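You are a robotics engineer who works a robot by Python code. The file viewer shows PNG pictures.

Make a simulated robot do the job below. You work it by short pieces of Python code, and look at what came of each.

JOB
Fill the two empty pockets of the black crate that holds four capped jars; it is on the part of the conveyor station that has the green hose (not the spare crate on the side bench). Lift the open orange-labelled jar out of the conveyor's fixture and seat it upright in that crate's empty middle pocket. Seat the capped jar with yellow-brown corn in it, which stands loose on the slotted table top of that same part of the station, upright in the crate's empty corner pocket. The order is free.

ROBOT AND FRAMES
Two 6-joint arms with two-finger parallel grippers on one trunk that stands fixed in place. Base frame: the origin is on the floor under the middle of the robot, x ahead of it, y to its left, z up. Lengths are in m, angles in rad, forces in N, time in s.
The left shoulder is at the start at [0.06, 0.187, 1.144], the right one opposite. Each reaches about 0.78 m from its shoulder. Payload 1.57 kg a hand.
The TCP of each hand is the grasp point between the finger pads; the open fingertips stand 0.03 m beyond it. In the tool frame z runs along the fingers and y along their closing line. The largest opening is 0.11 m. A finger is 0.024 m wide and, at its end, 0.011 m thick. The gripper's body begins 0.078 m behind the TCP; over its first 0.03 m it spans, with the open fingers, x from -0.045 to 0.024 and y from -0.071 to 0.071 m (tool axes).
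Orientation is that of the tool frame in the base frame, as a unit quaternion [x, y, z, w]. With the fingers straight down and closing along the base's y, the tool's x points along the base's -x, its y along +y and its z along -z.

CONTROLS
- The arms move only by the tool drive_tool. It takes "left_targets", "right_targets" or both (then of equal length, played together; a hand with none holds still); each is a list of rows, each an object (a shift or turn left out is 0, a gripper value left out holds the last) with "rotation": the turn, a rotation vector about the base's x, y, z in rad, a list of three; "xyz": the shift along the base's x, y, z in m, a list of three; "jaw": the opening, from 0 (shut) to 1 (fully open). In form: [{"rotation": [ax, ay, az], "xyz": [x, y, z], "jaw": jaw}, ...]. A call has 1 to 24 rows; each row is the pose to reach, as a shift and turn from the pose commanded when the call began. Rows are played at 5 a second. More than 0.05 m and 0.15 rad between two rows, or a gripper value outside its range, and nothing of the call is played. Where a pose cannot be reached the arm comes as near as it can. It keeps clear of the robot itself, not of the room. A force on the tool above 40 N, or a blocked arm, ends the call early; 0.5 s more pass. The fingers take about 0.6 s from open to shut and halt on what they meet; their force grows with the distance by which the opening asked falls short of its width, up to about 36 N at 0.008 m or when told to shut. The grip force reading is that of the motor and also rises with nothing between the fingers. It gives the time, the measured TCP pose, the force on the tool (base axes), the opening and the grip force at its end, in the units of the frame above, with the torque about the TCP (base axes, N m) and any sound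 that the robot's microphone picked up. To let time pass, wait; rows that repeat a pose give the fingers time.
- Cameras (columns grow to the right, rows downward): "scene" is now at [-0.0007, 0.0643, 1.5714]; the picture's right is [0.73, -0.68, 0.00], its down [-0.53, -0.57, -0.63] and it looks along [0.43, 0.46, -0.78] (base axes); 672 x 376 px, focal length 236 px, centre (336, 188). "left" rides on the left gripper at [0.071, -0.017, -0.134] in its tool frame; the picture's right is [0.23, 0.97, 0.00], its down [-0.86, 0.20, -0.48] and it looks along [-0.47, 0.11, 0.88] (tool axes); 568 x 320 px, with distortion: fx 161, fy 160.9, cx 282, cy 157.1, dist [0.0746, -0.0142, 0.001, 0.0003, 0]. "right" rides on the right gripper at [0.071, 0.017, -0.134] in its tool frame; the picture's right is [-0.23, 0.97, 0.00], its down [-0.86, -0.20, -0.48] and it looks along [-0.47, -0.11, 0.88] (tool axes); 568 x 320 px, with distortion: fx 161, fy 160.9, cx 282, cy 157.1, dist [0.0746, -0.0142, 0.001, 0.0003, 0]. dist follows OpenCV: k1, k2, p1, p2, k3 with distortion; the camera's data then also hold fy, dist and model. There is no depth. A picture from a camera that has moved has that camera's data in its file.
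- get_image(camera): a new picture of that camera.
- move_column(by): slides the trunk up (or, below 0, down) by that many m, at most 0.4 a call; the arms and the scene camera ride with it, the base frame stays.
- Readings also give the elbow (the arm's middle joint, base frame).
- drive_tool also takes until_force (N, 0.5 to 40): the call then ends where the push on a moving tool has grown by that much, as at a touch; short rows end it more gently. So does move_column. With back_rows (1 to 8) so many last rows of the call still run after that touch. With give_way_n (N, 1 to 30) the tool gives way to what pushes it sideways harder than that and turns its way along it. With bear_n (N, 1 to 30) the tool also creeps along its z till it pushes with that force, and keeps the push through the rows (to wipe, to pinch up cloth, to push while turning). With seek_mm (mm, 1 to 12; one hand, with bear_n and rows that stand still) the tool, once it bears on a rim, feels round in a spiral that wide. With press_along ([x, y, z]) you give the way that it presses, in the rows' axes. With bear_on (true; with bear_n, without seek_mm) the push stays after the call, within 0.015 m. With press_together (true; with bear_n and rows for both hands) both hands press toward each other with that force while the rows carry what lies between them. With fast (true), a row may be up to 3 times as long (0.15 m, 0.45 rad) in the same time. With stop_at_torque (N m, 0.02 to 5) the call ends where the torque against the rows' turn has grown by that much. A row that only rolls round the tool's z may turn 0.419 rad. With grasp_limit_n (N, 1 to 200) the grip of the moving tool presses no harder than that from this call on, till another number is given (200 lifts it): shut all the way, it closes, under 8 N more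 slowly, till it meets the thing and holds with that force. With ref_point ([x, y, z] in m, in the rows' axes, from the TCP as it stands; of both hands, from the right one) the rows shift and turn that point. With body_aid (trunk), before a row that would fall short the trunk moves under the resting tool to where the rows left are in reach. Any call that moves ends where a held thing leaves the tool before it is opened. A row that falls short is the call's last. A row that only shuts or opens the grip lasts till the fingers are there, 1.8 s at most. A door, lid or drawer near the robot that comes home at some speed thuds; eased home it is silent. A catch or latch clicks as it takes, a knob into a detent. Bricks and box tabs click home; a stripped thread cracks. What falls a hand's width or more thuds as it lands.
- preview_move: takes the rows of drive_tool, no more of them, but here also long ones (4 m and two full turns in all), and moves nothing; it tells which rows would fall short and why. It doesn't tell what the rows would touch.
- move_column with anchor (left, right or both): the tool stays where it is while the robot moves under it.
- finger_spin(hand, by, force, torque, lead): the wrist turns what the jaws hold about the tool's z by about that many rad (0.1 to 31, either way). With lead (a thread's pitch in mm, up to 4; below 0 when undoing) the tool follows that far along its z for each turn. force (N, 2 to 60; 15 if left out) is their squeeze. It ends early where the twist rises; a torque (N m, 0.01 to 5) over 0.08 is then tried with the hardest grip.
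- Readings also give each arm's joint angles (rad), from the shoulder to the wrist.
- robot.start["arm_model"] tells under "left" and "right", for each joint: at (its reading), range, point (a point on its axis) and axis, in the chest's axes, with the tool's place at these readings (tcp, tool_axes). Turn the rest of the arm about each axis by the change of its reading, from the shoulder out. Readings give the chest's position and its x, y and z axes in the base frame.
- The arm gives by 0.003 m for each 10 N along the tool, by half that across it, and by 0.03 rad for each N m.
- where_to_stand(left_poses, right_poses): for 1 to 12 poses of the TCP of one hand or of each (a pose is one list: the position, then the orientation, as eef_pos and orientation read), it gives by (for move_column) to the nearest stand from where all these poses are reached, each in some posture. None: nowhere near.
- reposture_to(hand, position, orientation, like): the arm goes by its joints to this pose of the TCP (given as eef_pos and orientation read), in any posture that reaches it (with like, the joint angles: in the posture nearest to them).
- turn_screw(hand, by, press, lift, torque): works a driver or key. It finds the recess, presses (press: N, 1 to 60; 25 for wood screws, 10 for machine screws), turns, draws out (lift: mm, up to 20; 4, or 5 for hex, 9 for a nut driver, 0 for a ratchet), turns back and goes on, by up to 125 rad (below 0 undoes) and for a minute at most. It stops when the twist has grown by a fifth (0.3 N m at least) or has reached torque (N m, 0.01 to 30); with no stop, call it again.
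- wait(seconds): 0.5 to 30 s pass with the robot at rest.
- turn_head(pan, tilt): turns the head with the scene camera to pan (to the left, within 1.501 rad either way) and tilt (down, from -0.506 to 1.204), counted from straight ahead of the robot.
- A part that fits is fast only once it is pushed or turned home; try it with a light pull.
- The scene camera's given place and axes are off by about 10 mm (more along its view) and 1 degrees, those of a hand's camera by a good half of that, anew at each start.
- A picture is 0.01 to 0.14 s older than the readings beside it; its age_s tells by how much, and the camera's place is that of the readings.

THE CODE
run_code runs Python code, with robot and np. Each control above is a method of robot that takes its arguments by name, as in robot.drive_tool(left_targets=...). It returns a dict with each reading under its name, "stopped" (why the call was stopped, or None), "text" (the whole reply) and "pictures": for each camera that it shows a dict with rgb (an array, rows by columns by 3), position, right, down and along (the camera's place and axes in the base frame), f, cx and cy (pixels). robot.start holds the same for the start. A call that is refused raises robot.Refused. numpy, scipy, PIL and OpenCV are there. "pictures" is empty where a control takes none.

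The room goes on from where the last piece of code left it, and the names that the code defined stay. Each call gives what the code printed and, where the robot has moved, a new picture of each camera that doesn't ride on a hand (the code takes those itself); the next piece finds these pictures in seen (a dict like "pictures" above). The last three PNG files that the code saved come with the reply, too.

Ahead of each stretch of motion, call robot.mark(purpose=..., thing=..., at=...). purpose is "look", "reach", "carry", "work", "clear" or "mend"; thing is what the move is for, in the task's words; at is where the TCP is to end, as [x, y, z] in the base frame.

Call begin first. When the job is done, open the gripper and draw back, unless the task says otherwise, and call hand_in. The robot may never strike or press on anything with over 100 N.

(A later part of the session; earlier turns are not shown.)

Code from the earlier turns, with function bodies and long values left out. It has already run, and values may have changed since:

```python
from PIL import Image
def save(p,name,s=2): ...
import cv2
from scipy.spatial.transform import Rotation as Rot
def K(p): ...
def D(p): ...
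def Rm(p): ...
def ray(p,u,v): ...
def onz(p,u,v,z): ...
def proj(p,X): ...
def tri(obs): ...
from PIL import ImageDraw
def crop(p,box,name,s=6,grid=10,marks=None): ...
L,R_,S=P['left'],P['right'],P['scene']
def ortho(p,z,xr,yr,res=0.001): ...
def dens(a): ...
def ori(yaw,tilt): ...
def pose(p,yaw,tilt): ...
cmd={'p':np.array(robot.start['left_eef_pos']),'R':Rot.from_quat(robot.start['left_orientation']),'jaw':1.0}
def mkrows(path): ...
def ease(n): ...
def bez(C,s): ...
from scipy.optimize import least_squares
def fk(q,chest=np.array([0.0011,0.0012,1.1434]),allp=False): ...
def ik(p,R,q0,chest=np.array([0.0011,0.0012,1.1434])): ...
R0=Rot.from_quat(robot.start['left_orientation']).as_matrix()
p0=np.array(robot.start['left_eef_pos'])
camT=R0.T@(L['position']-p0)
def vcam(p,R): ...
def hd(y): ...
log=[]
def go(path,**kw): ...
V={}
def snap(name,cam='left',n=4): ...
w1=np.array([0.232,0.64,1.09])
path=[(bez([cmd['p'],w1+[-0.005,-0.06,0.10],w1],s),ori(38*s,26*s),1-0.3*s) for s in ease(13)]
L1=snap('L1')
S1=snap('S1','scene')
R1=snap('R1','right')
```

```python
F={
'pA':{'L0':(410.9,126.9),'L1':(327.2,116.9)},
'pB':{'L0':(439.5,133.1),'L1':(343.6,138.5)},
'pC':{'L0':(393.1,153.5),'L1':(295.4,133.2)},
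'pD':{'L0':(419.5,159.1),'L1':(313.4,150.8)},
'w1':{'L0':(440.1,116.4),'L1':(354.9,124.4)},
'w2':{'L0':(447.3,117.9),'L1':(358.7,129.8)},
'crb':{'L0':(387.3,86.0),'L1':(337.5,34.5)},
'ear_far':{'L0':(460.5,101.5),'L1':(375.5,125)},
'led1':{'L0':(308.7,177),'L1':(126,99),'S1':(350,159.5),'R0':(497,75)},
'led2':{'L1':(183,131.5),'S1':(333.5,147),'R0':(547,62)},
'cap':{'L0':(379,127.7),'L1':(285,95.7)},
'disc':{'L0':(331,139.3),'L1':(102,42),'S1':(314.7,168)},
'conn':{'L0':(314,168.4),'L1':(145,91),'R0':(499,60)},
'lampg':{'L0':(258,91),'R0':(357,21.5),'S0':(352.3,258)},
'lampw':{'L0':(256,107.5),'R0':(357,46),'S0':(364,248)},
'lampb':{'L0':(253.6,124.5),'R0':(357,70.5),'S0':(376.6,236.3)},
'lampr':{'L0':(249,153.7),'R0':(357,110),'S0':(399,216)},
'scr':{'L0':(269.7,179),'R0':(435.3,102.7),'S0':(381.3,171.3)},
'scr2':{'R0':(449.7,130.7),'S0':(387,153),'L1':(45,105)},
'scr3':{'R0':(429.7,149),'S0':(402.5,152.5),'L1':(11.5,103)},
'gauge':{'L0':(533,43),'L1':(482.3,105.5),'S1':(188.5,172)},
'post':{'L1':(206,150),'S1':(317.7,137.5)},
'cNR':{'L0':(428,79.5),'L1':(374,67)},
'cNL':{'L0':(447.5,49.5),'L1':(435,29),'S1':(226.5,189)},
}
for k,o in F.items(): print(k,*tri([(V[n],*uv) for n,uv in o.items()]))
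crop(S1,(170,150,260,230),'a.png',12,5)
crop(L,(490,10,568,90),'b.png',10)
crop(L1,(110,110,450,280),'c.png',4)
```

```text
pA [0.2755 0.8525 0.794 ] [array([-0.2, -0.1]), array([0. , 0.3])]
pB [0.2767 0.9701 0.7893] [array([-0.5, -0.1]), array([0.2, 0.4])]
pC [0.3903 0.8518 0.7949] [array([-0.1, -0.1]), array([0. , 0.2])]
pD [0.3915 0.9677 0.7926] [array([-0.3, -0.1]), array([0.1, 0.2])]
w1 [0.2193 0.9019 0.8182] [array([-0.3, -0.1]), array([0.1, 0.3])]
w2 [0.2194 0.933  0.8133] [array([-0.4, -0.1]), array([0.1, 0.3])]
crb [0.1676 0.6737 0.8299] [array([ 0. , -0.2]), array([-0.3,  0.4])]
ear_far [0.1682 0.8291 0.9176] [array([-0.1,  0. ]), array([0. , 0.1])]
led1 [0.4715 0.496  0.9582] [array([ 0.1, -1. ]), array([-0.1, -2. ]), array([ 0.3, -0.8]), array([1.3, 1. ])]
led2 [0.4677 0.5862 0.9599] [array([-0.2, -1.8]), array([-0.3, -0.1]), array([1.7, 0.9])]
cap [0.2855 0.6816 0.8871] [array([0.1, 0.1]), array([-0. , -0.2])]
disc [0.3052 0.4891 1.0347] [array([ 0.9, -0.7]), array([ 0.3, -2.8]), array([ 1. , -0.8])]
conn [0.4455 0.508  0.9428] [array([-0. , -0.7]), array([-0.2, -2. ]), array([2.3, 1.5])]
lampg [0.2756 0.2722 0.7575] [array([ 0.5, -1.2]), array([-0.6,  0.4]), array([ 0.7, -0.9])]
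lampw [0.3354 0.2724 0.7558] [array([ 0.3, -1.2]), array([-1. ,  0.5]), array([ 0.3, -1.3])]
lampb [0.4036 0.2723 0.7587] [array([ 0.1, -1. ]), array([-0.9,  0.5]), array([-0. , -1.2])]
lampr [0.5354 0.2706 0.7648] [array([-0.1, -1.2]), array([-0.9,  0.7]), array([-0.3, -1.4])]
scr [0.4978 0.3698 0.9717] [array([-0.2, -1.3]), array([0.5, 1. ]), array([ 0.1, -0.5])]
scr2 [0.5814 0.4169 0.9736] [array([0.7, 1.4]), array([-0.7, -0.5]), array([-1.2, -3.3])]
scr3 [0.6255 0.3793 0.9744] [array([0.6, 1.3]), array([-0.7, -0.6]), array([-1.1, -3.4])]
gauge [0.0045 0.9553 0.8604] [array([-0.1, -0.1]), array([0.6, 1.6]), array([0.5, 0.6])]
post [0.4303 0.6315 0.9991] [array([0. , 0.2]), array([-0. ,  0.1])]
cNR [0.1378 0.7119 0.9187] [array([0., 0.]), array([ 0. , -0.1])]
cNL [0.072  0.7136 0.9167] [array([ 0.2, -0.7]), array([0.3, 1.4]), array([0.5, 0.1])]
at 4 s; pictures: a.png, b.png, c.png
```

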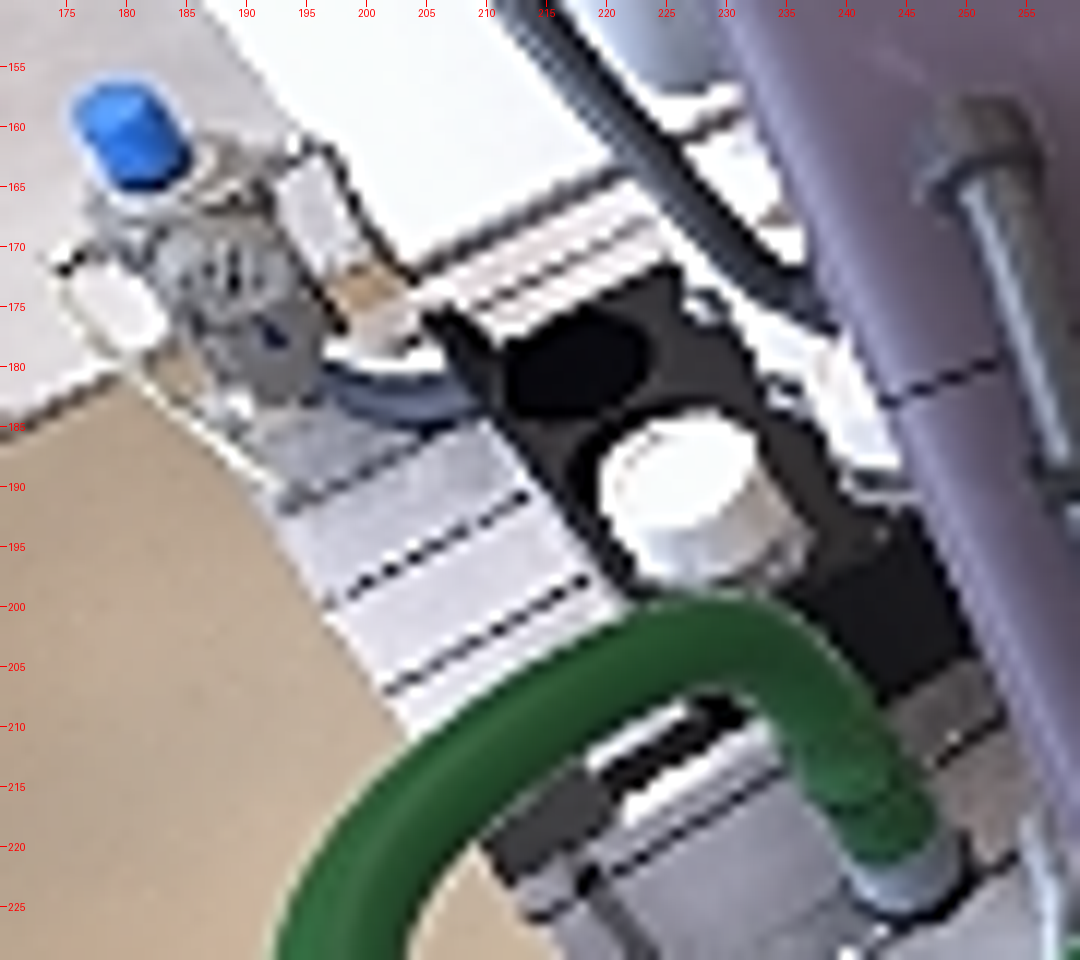

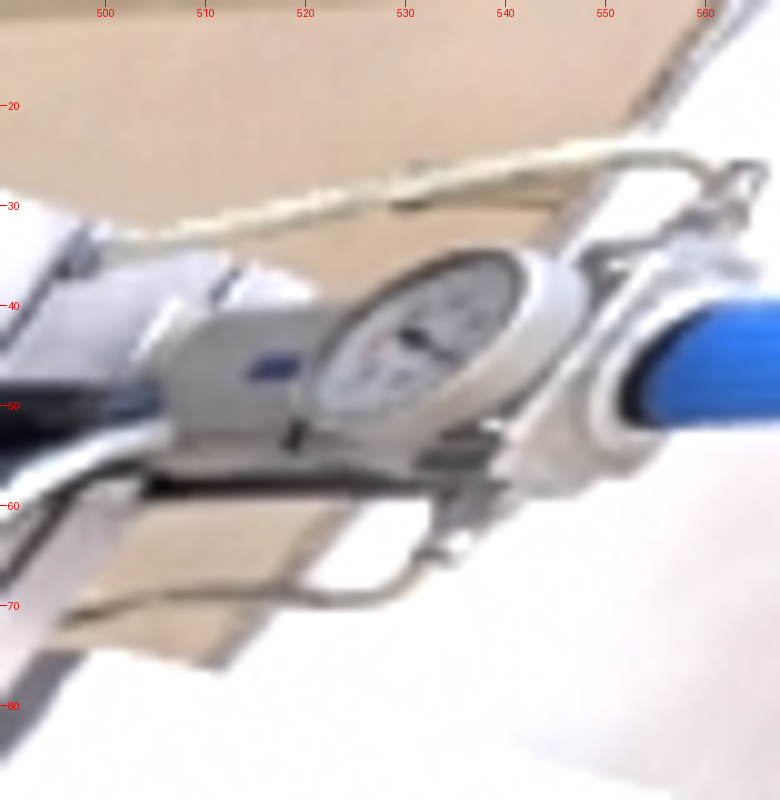

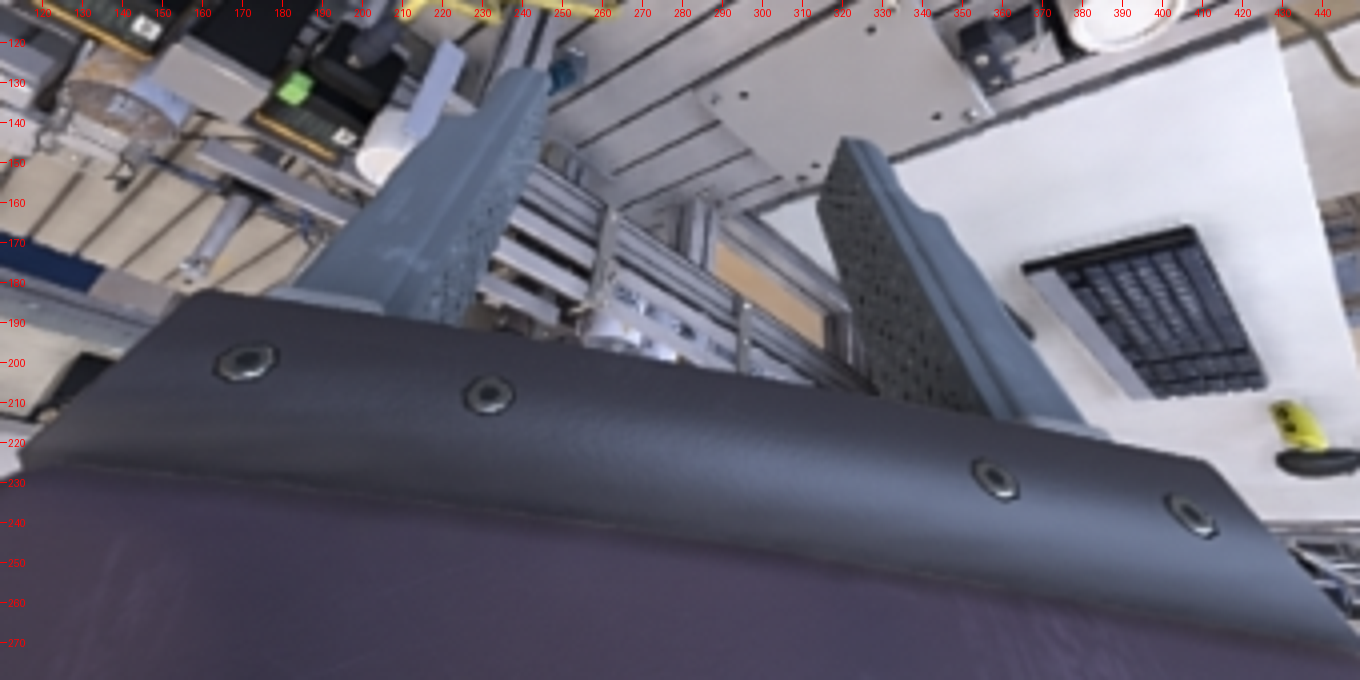

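```python
from scipy.ndimage import map_coordinates, gaussian_filter
def circ(c,ang): return np.stack([c[0]+c[3]*np.cos(ang),c[1]+c[3]*np.sin(ang),np.full(len(ang),c[2])],1)
def edges(p,c,ranges,sign,w=2.0,step=6,logi=False):
    g=p['rgb'].astype(float).mean(2)
    ang=np.radians(np.concatenate([np.arange(a,b+.1,step) for a,b in ranges]))
    u=proj(p,circ(c,ang)); tg=proj(p,circ(c,ang+0.01))-u; tg/=np.linalg.norm(tg,axis=1)[:,None]
    n=np.stack([tg[:,1],-tg[:,0]],1); ctr=proj(p,[c[:3]])[0]; n*=np.sign(((u-ctr)*n).sum(1))[:,None]
    s=np.arange(-w,w+.01,0.1); out=[]
    for a,b in zip(u,n):
        q=a+s[:,None]*b; v=map_coordinates(g,[q[:,1],q[:,0]],order=3,mode='nearest'); d=np.gradient(v); d=d*sign if sign else np.abs(d)
        i=d.argmax()
        if 1<i<len(s)-2: out.append(q[i])
    return np.array(out)
def show(p,box,name,s,circs=(),pts=None,gamma=1.0):
    q=dict(p); q['rgb']=(255*(p['rgb']/255.)**gamma).astype('u1')
    crop(q,box,name,s,10,pts); im=Image.open(name); d=ImageDraw.Draw(im)
    for c in circs:
        u=(proj(p,circ(c,np.linspace(0,2*np.pi,60)))-box[:2]+.5)*s
        for a in u: d.ellipse([a[0]-1,a[1]-1,a[0]+1,a[1]+1],fill=(0,255,0))
    im.save(name)
def br(p,g=0.5):
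    q=dict(p); q['rgb']=(255*(p['rgb']/255.)**g).astype('u1'); return q
def hcat(ims):
    W=sum(i.width for i in ims);H=max(i.height for i in ims);o=Image.new('RGB',(W,H));x=0
    for i in ims:o.paste(i,(x,0));x+=i.width
    return o
hcat([ortho(br(V[n]),0.878,(0.01,0.19),(0.65,0.90),0.0003) for n in ('L0','L1','S1')]).save('a.png')
for n,w in (('L0',.11),('L1',.078)):
    p=V[n]; print(proj(p,p['tp']+p['tR'].apply([[0.008,-w/2,0.03],[0.008,w/2,0.03],[0.012,-w/2,0.03],[0.012,w/2,0.03],[-0.008,w/2,0.03],[-0.012,w/2,0.03]])))
print(camT)
```

```text
[[231.1148 126.0501]
 [330.2725 147.4353]
 [231.394  122.3741]
 [331.6123 144.2482]
 [325.2161 159.5261]
 [324.0218 162.397 ]]
[[248.3197 129.1952]
 [317.6294 144.5484]
 [248.8061 125.6443]
 [318.8439 141.3349]
 [313.0405 156.7408]
 [311.9552 159.6362]]
[ 0.0715 -0.0157 -0.1344]
at 4 s; pictures: a.png
```

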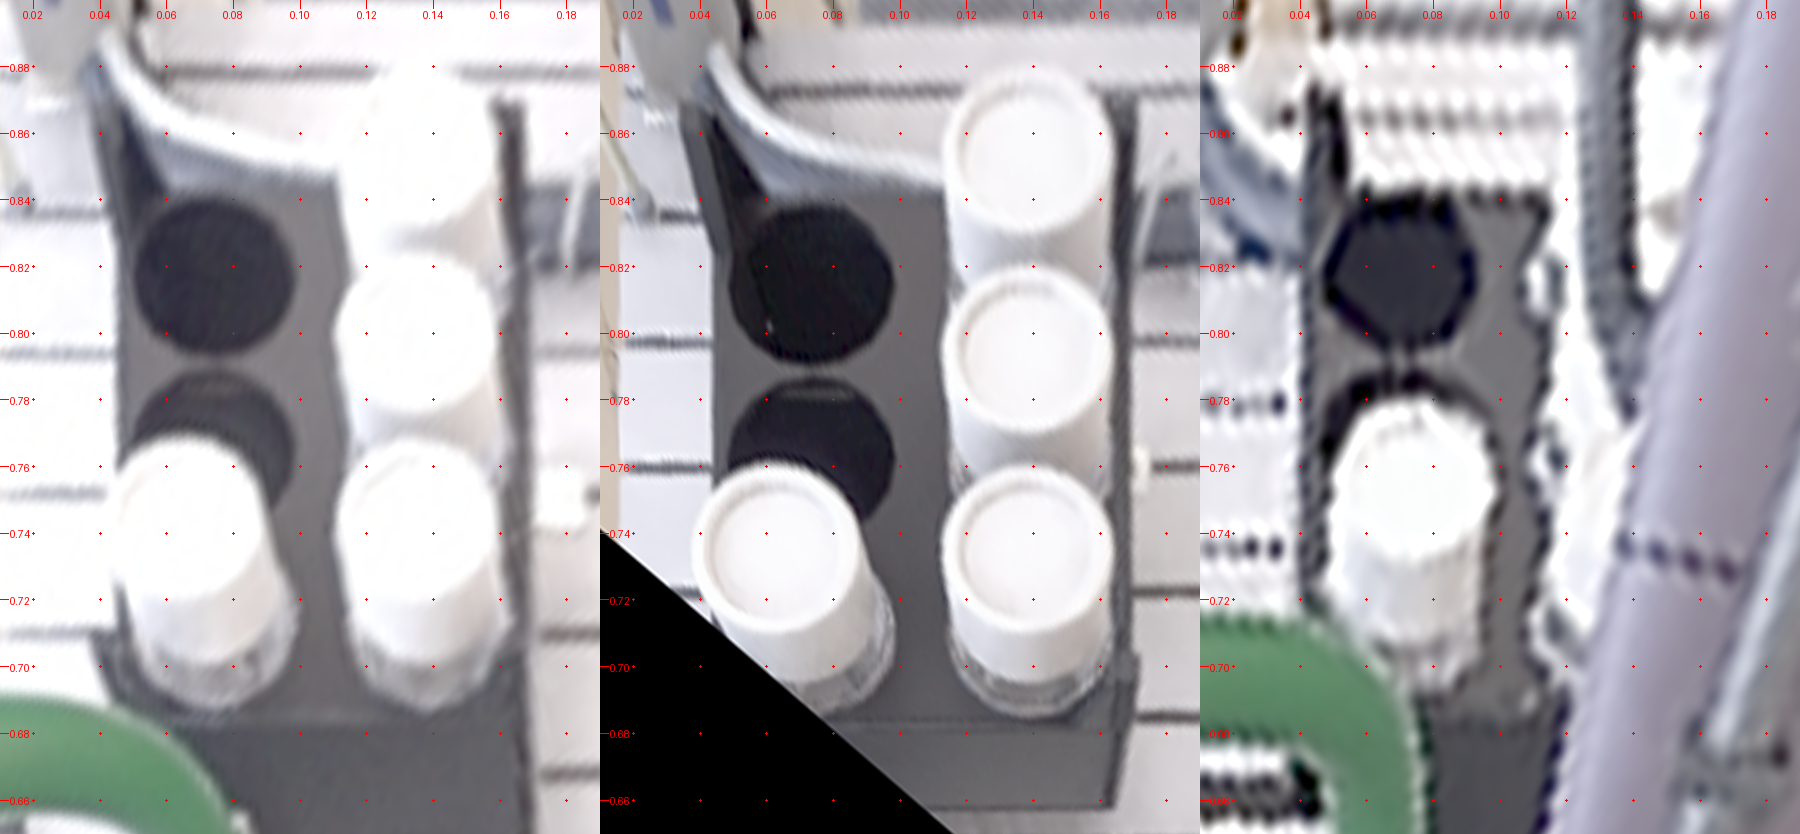

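```python
def cr(p,box,s,grid=5,marks=None):
    crop(p,box,'_t.jpg',s,grid,marks); return Image.open('_t.jpg').copy()
def vcat(ims):
    W=max(i.width for i in ims);H=sum(i.height for i in ims);o=Image.new('RGB',(W,H));y=0
    for i in ims:o.paste(i,(0,y));y+=i.height
    return o
vcat([hcat([cr(L,(190,115,245,160),11),cr(L,(315,138,370,183),11)]),hcat([cr(L1,(205,115,260,160),11),cr(L1,(300,135,355,180),11)])]).save('a.png')
crop(R1,(380,0,568,170),'b.png',6)
print('yellow',tri([(L,367,149),(L1,263,112)]))
gc=dens(np.array([(346,33),(357,35),(365,47),(376,57),(374,68),(358,87),(341,101)],float))
for u,v in [(245,1),(257,4),(270,4),(285,1)]:
    best=sorted(((np.abs(np.array(tri([(L1,u,v),(L,a,b)])[1])).sum(),a,b) for a,b in gc[::2]))[0]
    print(best,tri([(L1,u,v),(L,best[1],best[2])])[0])
print('post top',tri([(L1,171,55),(L,338,132)]))
hcat([ortho(V[n],0.887,(0.235,0.335),(0.61,0.73),0.0002) for n in ('L0','L1')]).save('c.png')
```

```text
yellow (array([0.3707, 0.6961, 0.8621]), [array([-0.3, -0.3]), array([0.1, 0.6])])
(np.float64(10.8), np.float64(341.3411371237458), np.float64(100.7190635451505)) [0.24   0.5408 0.8743]
(np.float64(7.5), np.float64(341.3411371237458), np.float64(100.7190635451505)) [0.2423 0.555  0.8341]
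(np.float64(1.6), np.float64(341.3411371237458), np.float64(100.7190635451505)) [0.2437 0.5733 0.7791]
(np.float64(0.1), np.float64(347.4816053511706), np.float64(95.66220735785953)) [0.2224 0.5888 0.7736]
post top (array([0.3018, 0.5194, 0.9925]), [array([-1.2, -5.7]), array([1. , 1.7])])
at 4 s; pictures: a.png, b.png, c.png
```

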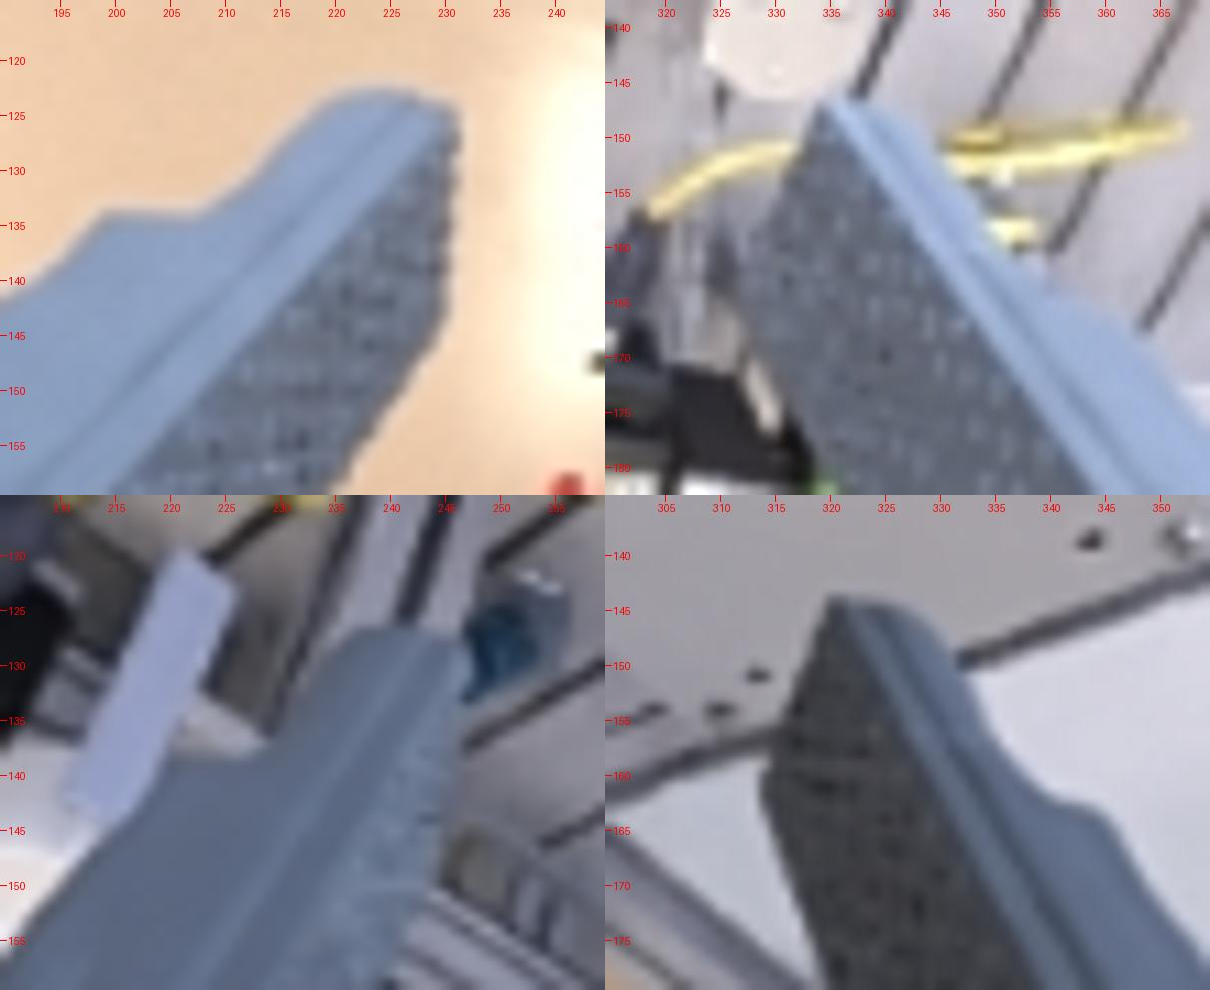

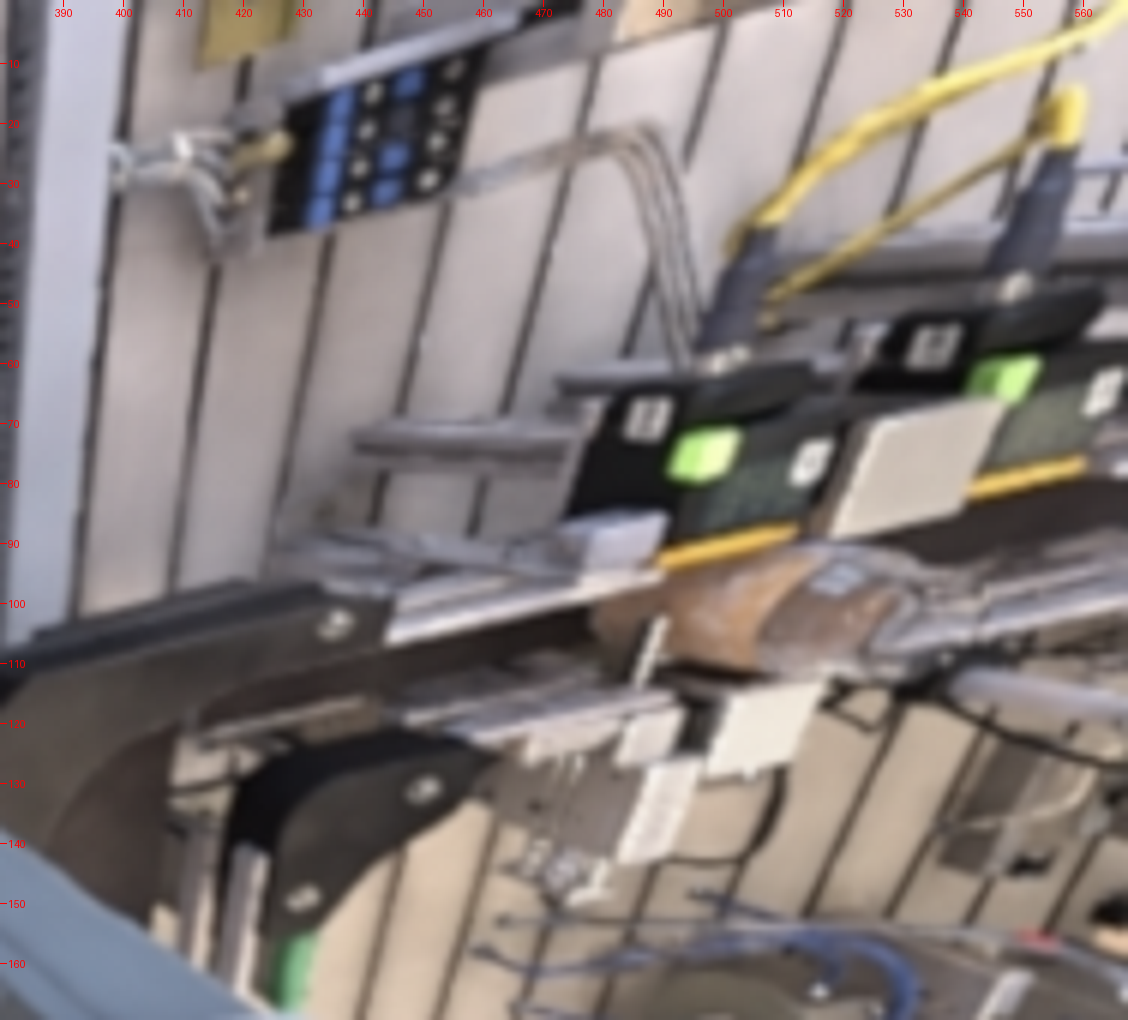

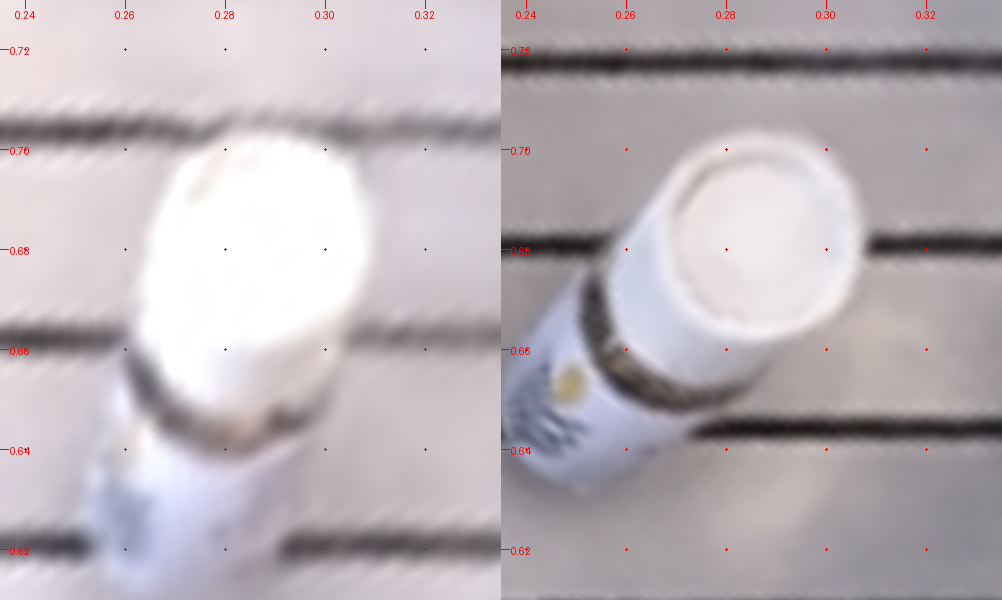

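```python
pg=np.array([0.2665,0.6675,0.952])
a=cmd['p'].copy()
path=[(a+(pg-a)*s,ori(38,26+4*s),0.7-0.08*s) for s in ease(7)]
robot.mark(purpose='reach',thing='capped jar with yellow-brown corn',at=[0.279,0.677,0.896])
r=go(path)
L2=snap('L2'); S2=snap('S2','scene')
save(L2,'a.png'); crop(L2,(235,30,335,150),'b.png',8,5)
```

```text
stopped None t 5.6
  left_eef_pos [0.2668, 0.6668, 0.9526]
  left_force [-0.1, 0.6, 0.2]
  left_ft_torque [0.03, 0.03, 0.0]
  left_width 0.0689
  left_grasp_force 0.1
  left_joint angles [1.3, 0.764, 0.0, 1.628, 0.782, 0.429, -1.307]
  chest position [0.0004, 0.0021, 1.1433]
  err [ 0.0003 -0.0007  0.0006] [0.0016 0.0065 0.    ]
["left joints allow a turn about the tool's z of: [1.745, -4.363]"]
at 6 s; pictures: scene, a.png, b.png
```

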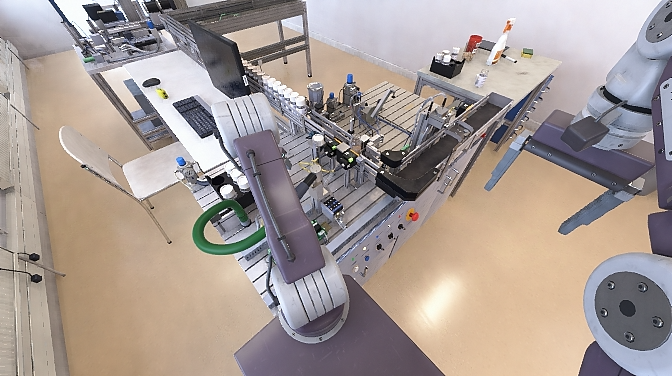

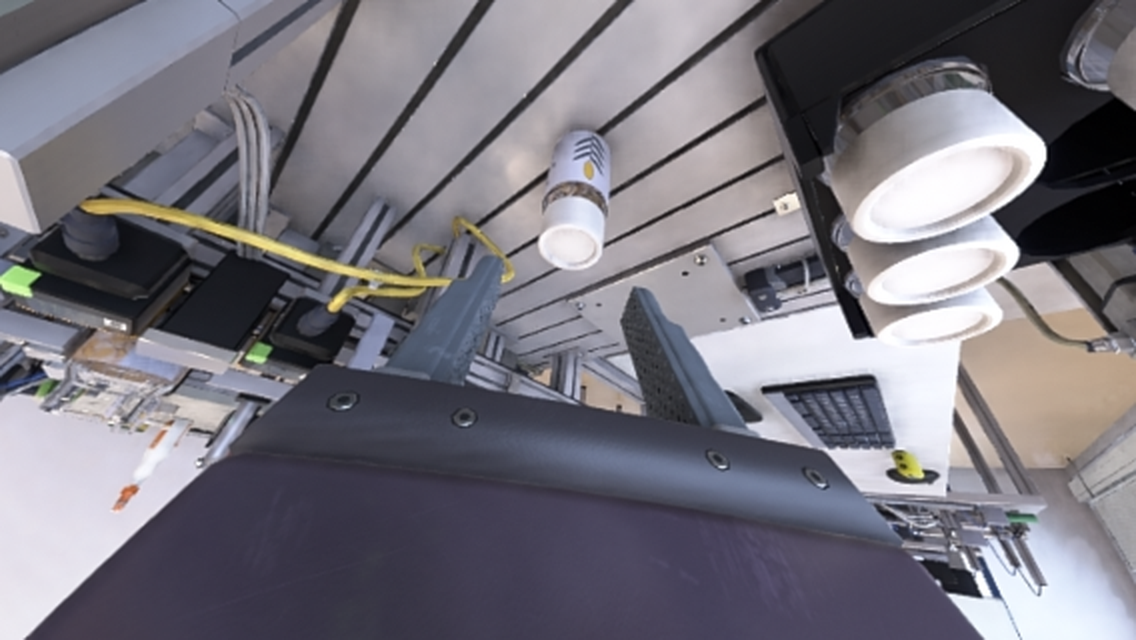

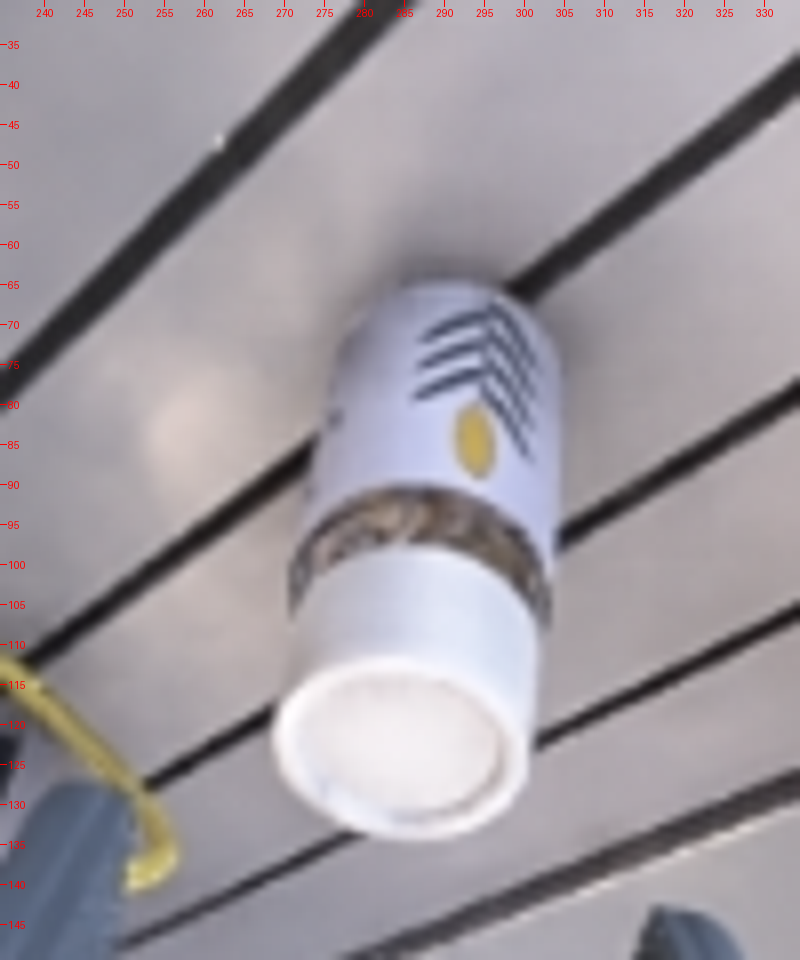

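```python
C={'cap':[0.2865,0.6828,0.887,0.021],'cNR':[0.1385,0.712,0.918,0.0215],'cMR':[0.1385,0.763,0.918,0.0215],'cFR':[0.1385,0.814,0.918,0.0215],'cNL':[0.0735,0.712,0.918,0.0215],
   'pF':[0.0745,0.8115,0.882,0.0243],'pM':[0.0745,0.759,0.882,0.0243]}
show(L2,(368,0,568,190),'a.png',6,C.values(),gamma=0.6)
show(L1,(330,0,480,130),'b.png',8,C.values(),gamma=0.6)
show(L2,(255,85,405,185),'c.png',8,[C['cap']])
```

```text
at 6 s; pictures: a.png, b.png, c.png
```

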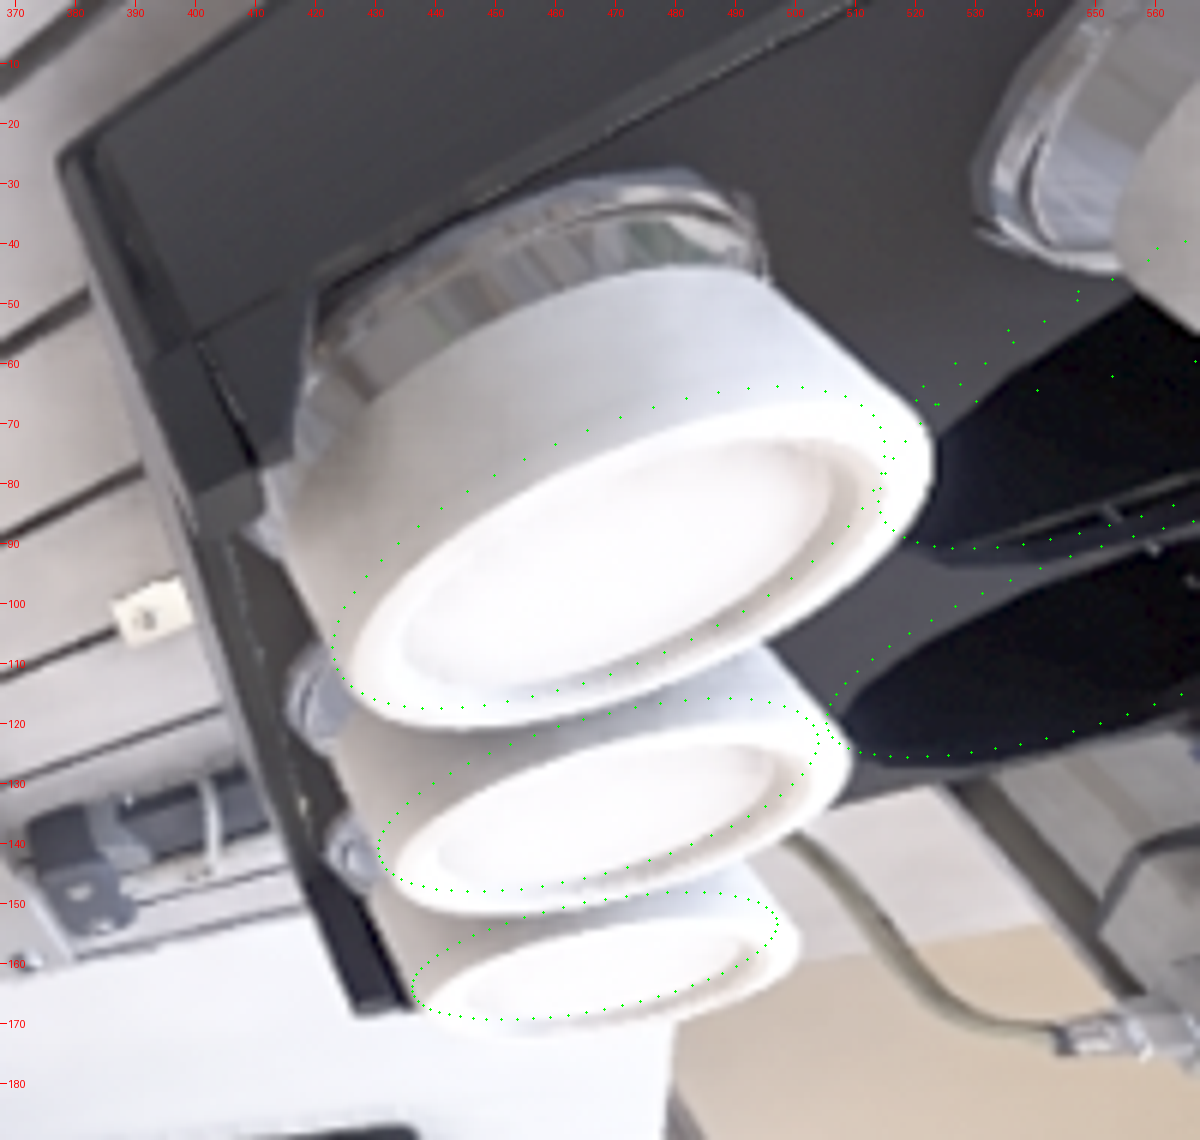

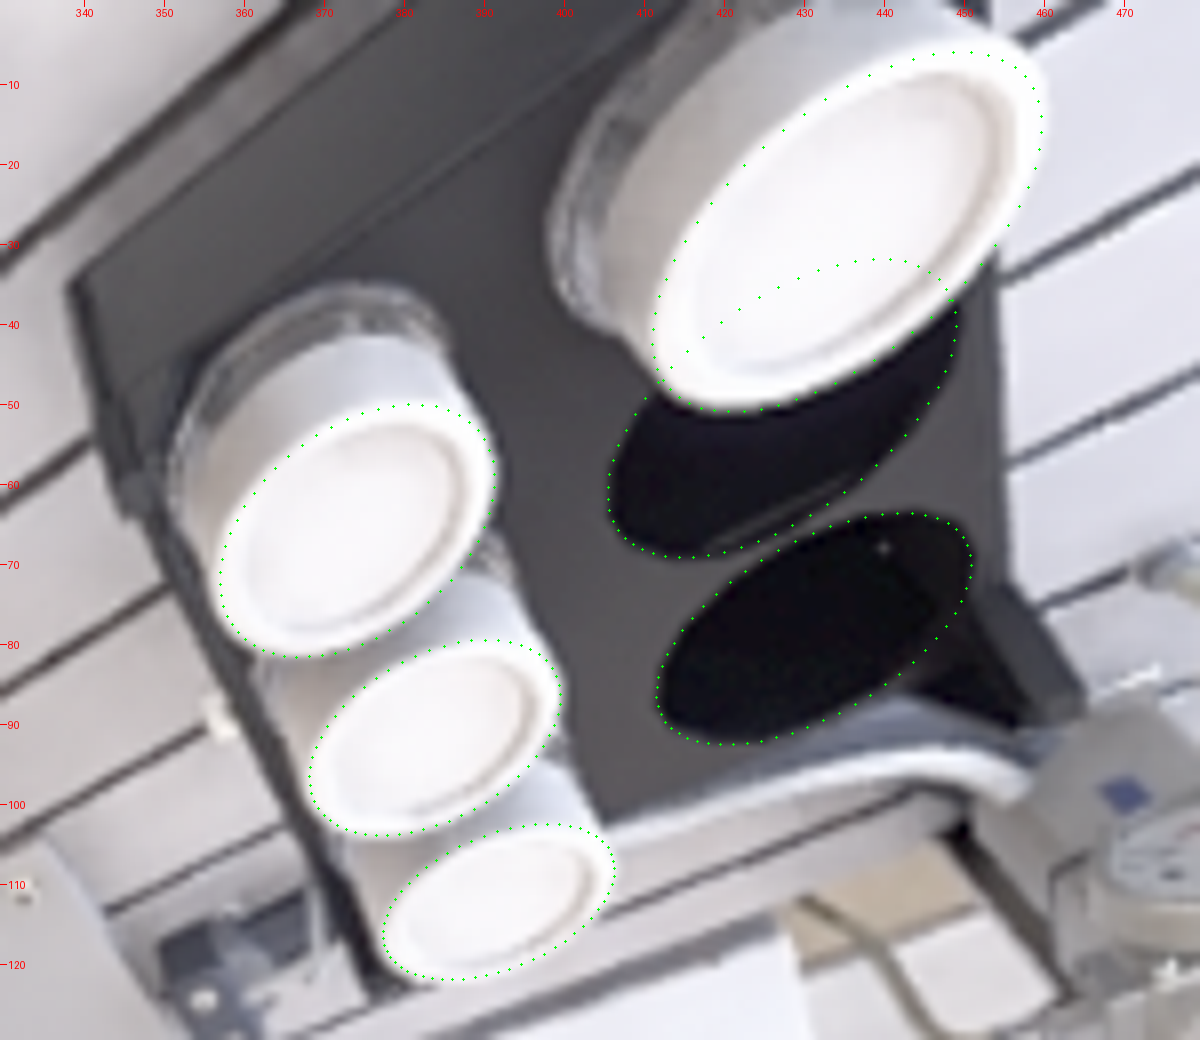

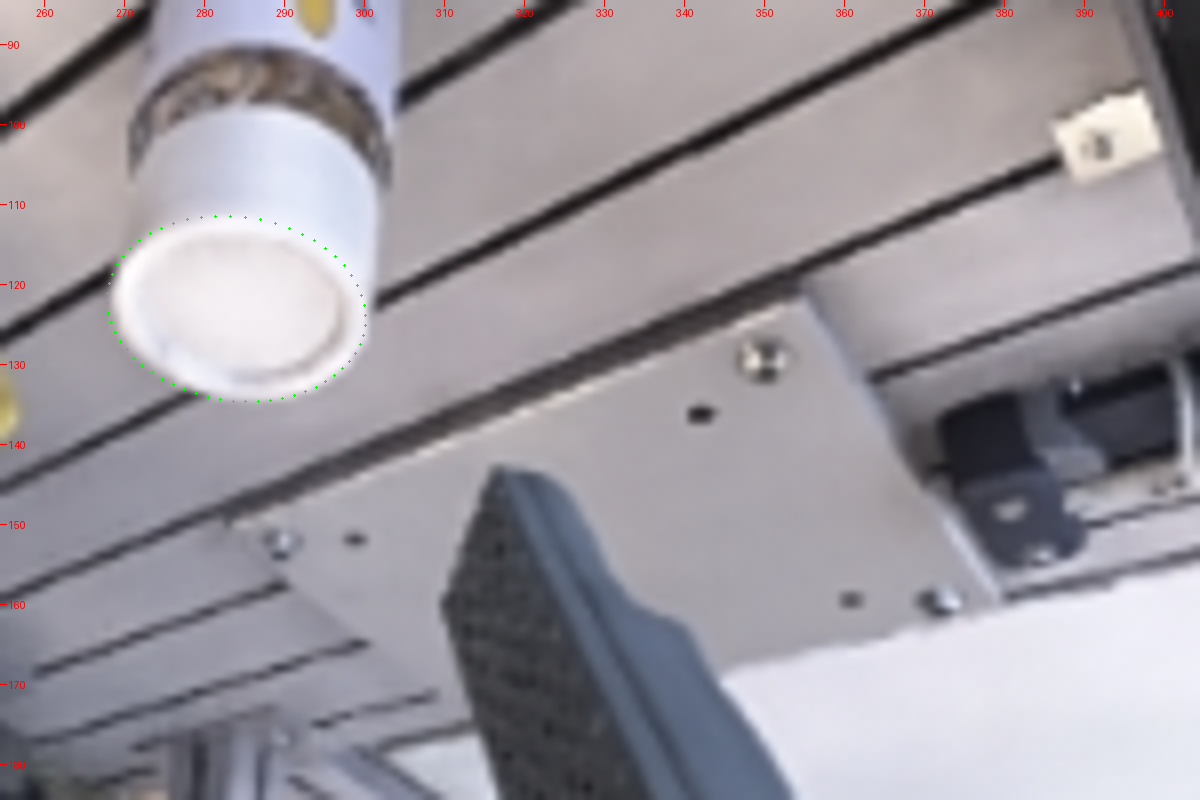

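```python
for n in ('L0','L1','L2'):
    p=V[n]; print(n,p['tR'].inv().apply(p['position']-p['tp']),(p['tR'].inv()*Rot.from_matrix(Rm(p))).as_rotvec())
for k in ('cap','disc','cNR','cNL','post'): F.pop(k,None)
F['pA']['L2']=(342.1,136.2);F['pB']['L2']=(360.8,159.5);F['pC']['L2']=(298.9,151.8);F['w1']['L2']=(380.7,148.2);F['w2']['L2']=(384.5,153.8)
F['crb']['L2']=(376.7,25.8);F['ear_far']['L2']=(426.5,169);F['gauge']['L0']=(530.8,43.3);F['led1']['L2']=(9,140);F['led2']['L2']=(129,176)
E={}
E['cap','L1']=edges(L1,C['cap'],[(-30,130)],-1); E['cap','L2']=edges(L2,C['cap'],[(-40,120),(170,300)],-1); E['cap','L0']=edges(L,C['cap'],[(-10,150)],-1,step=15)
for k in ('cNR','cMR','cNL'): E[k,'L1']=edges(L1,C[k],[(0,350)],-1,step=12)
E['cFR','L1']=edges(L1,C['cFR'],[(-180,50)],-1,step=12)
E['pF','L1']=edges(L1,C['pF'],[(-190,100)],1,step=10); E['pM','L1']=edges(L1,C['pM'],[(-30,50),(125,170)],1,step=8)
E['pF','L0']=edges(L,[0.0745,0.8135,0.882,0.0243],[(-190,100)],1,step=15)
E['pF','S1']=edges(S1,[0.0698,0.8185,0.878,0.023],[(-190,60)],1,w=1.2,step=25)
sh=np.array([-0.002,0.0015,0.002,0])
for k in ('cNR','cMR'): E[k,'L2']=edges(L2,C[k]+sh,[(0,350)],-1,w=3,step=12)
E['pF','L2']=edges(L2,C['pF']+sh,[(-80,60)],1,w=3,step=8); E['pM','L2']=edges(L2,C['pM']+sh,[(-50,-10),(30,60)],1,w=3,step=8)
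for n,box,s,nm in (('L2',(368,0,568,190),6,'a.png'),('L1',(330,0,480,130),8,'b.png')):
    show(V[n],box,nm,s,[],np.concatenate([e for (k,m),e in E.items() if m==n]),gamma=0.6)
# gripper features (pixel) : (view, side, which corner)
G=[('L0',0.11,-1,1,(231.3,124.6)),('L0',0.11,1,1,(334.2,146.6)),('L1',0.0779,-1,1,(246.8,127.9)),('L1',0.0779,1,1,(320.0,143.7)),('L2',0.0689,1,1,(316.3,142.8)),
   ('L0',0.11,-1,-1,(230.2,143.3)),('L1',0.0779,1,-1,(313.3,160.7)),('L2',0.0689,1,-1,(309.6,159.7))]
SCR=[((171,200.1),(407.3,238.1)),((231.7,208.3),(358.2,229.2))]
camT=np.array([0.071,-0.0167,-0.134])
def corr(p,d,e=None):
    M=Rm(p); q=dict(p); q['position']=p['position']+M@d[3:6]; M=M@Rot.from_rotvec(d[:3]).as_matrix()
    if e is not None: q['position']=q['position']+e[3:]; M=Rot.from_rotvec(e[:3]).as_matrix()@M
    q.update(right=M[:,0],down=M[:,1],along=M[:,2]); return q
_nc={}
def rays(p,uv):
    key=(p['f'],np.asarray(uv,float).tobytes())
    if key not in _nc: _nc[key]=cv2.undistortPointsIter(np.asarray(uv,float).reshape(-1,1,2),K(p),D(p),None,None,(3,100,1e-9))[:,0]
    n=_nc[key]; return np.c_[n,np.ones(len(n))]@Rm(p).T
def cres(p,c,uv):
    def f(uv):
        d=rays(p,uv); X=p['position']+d*((c[2]-p['position'][2])/d[:,2])[:,None]; return np.hypot(X[:,0]-c[0],X[:,1]-c[1])-c[3]
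    a=f(uv); return a/np.hypot(f(uv+[.1,0])-a,f(uv+[0,.1])-a)*0.1
def BA(verbose=True):
    vs=sorted({n for o in F.values() for n in o}|{n for k,n in E}); fk_=list(F); ck=sorted({k for k,n in E})
    x0=np.r_[np.zeros(18),np.zeros(6*len(vs)),np.concatenate([tri([(V[n],*uv) for n,uv in F[k].items()])[0] for k in fk_]),np.concatenate([C[k] for k in ck]),[0.011,0.03,0.0],[0.024,-0.085,0.05,0.03]]
    def un(x):
        m={'L':x[:6],'S':x[6:12],'R':x[12:18]}; i=18; e=x[i:i+6*len(vs)].reshape(-1,6); i+=e.size
        X=x[i:i+3*len(fk_)].reshape(-1,3); i+=X.size; c=x[i:i+4*len(ck)].reshape(-1,4); i+=c.size
        return m,e,{n:corr(V[n],m[n[0]],e[j]) for j,n in enumerate(vs)},dict(zip(fk_,X)),dict(zip(ck,c)),x[i:i+3],x[i+3:]
    def res(x,rep=False):
        m,e,W,X,c,g,sc=un(x); r=[m['L'][:3]/0.008,m['L'][3:]/0.004,m['R'][:3]/0.008,m['R'][3:]/0.004,m['S'][:3]/0.014,m['S'][3:]/0.008,(e[:,:3]/0.0012).ravel(),(e[:,3:]/0.0005).ravel()]
        for k in fk_:
            rr=[(proj(W[n],X[k])[0]-uv) for n,uv in F[k].items()]; r.append(np.concatenate(rr)/(0.2 if k[0] in 'p' else 0.6))
            if rep: print(k,X[k],np.concatenate(rr).round(1))
        for (k,n),uv in E.items():
            rr=cres(W[n],c[k],uv); r.append(rr/0.6)
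            if rep: print(k,n,len(uv),rr.mean().round(2),rr.std().round(2))
        T=corr(vcam(np.zeros(3),Rot.identity()),m['L'])
        rr=np.concatenate([proj(T,[sx*g[0],sy*(w/2+g[2]),g[1]])[0]-uv for n,w,sy,sx,uv in G]); r.append(rr/0.4)
        r2=np.concatenate([proj(T,[sc[0],sy*sc[2+i],sc[1]])[0]-SCR[i][j] for i in (0,1) for j,sy in enumerate((-1,1))]); r.append(r2/0.5)
        r.append((g-[0.0115,0.03,0.0005])/[0.001,0.001,0.001]); r.append((sc[:2]-[0.023,-0.085])/[0.003,0.01])
        if rep: print('grip',g,sc,rr.round(1),r2.round(1))
        return np.concatenate(r)
    s=least_squares(res,x0,x_scale=0.001,loss='soft_l1',max_nfev=25); res(s.x,verbose)
    m,e,W,X,c,g,sc=un(s.x); sd=np.sqrt(np.diag(np.linalg.inv(s.jac.T@s.jac)))
    print(m,'sdL',sd[:6]); 
    for k in c: print(k,c[k],un(sd)[4][k] if verbose else '')
    return m,W,X,c
mnt,W,XF,CC=BA()
```

```text
L0 [ 0.0715 -0.0157 -0.1344] [-0.4249 -0.334   1.3144]
L1 [ 0.0714 -0.0169 -0.1359] [-0.4217 -0.3347  1.3094]
L2 [ 0.0713 -0.0161 -0.1353] [-0.4201 -0.3366  1.3132]
pA [0.2771 0.8547 0.7907] [-0.  -0.1 -0.   0.1  0.  -0. ]
pB [0.2777 0.9693 0.7897] [-0.1 -0.   0.   0.2  0.1 -0. ]
pC [0.3929 0.8551 0.7903] [ 0.   0.   0.  -0.1  0.   0. ]
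pD [0.3931 0.9693 0.7906] [-0. -0.  0.  0.]
w1 [0.2209 0.905  0.8143] [-0.1  0.1  0.   0.   0.1  0. ]
w2 [0.2208 0.9337 0.8119] [-0.1  0.1 -0.   0.   0.1 -0. ]
crb [0.1697 0.68   0.8169] [-0.3  0.3 -0.2  0.9  0.3 -0.3]
ear_far [0.17   0.8379 0.908 ] [ 0.   0.5  0.1 -0.2  0.1  0. ]
led1 [0.4775 0.4977 0.954 ] [ 0.1  0.1 -0.2 -0.3  0.3 -0.1 -0.2 -0.4  0.1  0.3]
led2 [0.4761 0.5906 0.9543] [ 0.4 -0.1 -0.3  0.2 -0.2  0.1 -0.2  0.3]
conn [0.4516 0.5101 0.9372] [-0.1  0.3  0.1 -0.6  0.3  0.3]
lampg [0.2805 0.2724 0.7578] [ 0.2  0.1  0.1 -0.1  0.4  0.2]
lampw [0.3402 0.2729 0.7555] [ 0.1  0.1 -0.3 -0.1 -0.  -0.2]
lampb [0.4091 0.2729 0.7568] [-0.   0.3 -0.2 -0.2 -0.2 -0.1]
lampr [0.543  0.2716 0.7601] [-0.1 -0.  -0.2  0.  -0.2 -0.3]
scr [0.5047 0.3717 0.9678] [ 0.1  0.2  0.  -0.1  0.2  0.3]
scr2 [0.5905 0.4192 0.9694] [ 0.2  0.4 -0.2  0.   0.  -0.2]
scr3 [0.6352 0.3811 0.9701] [ 0.2  0.3  0.   0.   0.  -0.2]
gauge [0.012  0.9371 0.8707] [ 0.2  0.  -0.   0.   0.4  0.5]
cap L1 27 -0.03 0.11
cap L2 48 0.04 0.37
cap L0 11 0.04 0.21
cNR L1 30 0.12 0.26
cMR L1 29 0.05 0.3
cNL L1 28 -0.01 0.16
cFR L1 19 0.03 0.34
pF L1 30 0.05 0.26
pM L1 17 -0.06 0.11
pF L0 18 0.02 0.16
pF S1 10 -0.1 0.24
cNR L2 28 -0.08 0.25
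cMR L2 30 0.09 0.73
pF L2 15 -0.02 0.24
pM L2 10 -0.14 1.03
grip [0.0109 0.0301 0.0006] [ 0.0228 -0.0865  0.046   0.0252] [-0.1 -0.1 -0.2 -0.1  0.4  0.1 -0.  -0.1 -0.3 -0.  -0.4  0.4  0.3 -0.2
  0.3  0.1] [-0.1 -0.  -0.1 -0.   0.1  0.1  0.1 -0.1]
{'L': array([-0.0033,  0.0012,  0.0023, -0.0007, -0.0025,  0.0027]), 'S': array([ 0.0042,  0.0021, -0.0057,  0.0021, -0.0006,  0.0089]), 'R': array([-0.004 , -0.0057,  0.0055, -0.0013,  0.005 , -0.0043])} sdL [0.0031 0.0025 0.002  0.0005 0.0008 0.0018]
cFR [0.1396 0.8349 0.8981 0.0238] [  576.7227 28783.4389 28308.6778  2407.2628]
cMR [0.1402 0.7583 0.9233 0.0212] [0.0011 0.0014 0.0016 0.0002]
cNL [0.1339 0.5766 1.1354 0.0035] [ 6.7472 15.4437 25.0087  2.0805]
cNR [0.1403 0.7076 0.9234 0.0211] [0.0011 0.0013 0.0017 0.0002]
cap [0.2888 0.6855 0.8819 0.0211] [0.0014 0.0014 0.0018 0.0002]
pF [0.0766 0.8091 0.8842 0.0242] [0.0012 0.0016 0.0017 0.0002]
pM [0.0768 0.7572 0.8852 0.0244] [0.0012 0.0018 0.002  0.0003]
at 6 s; pictures: a.png, b.png
```

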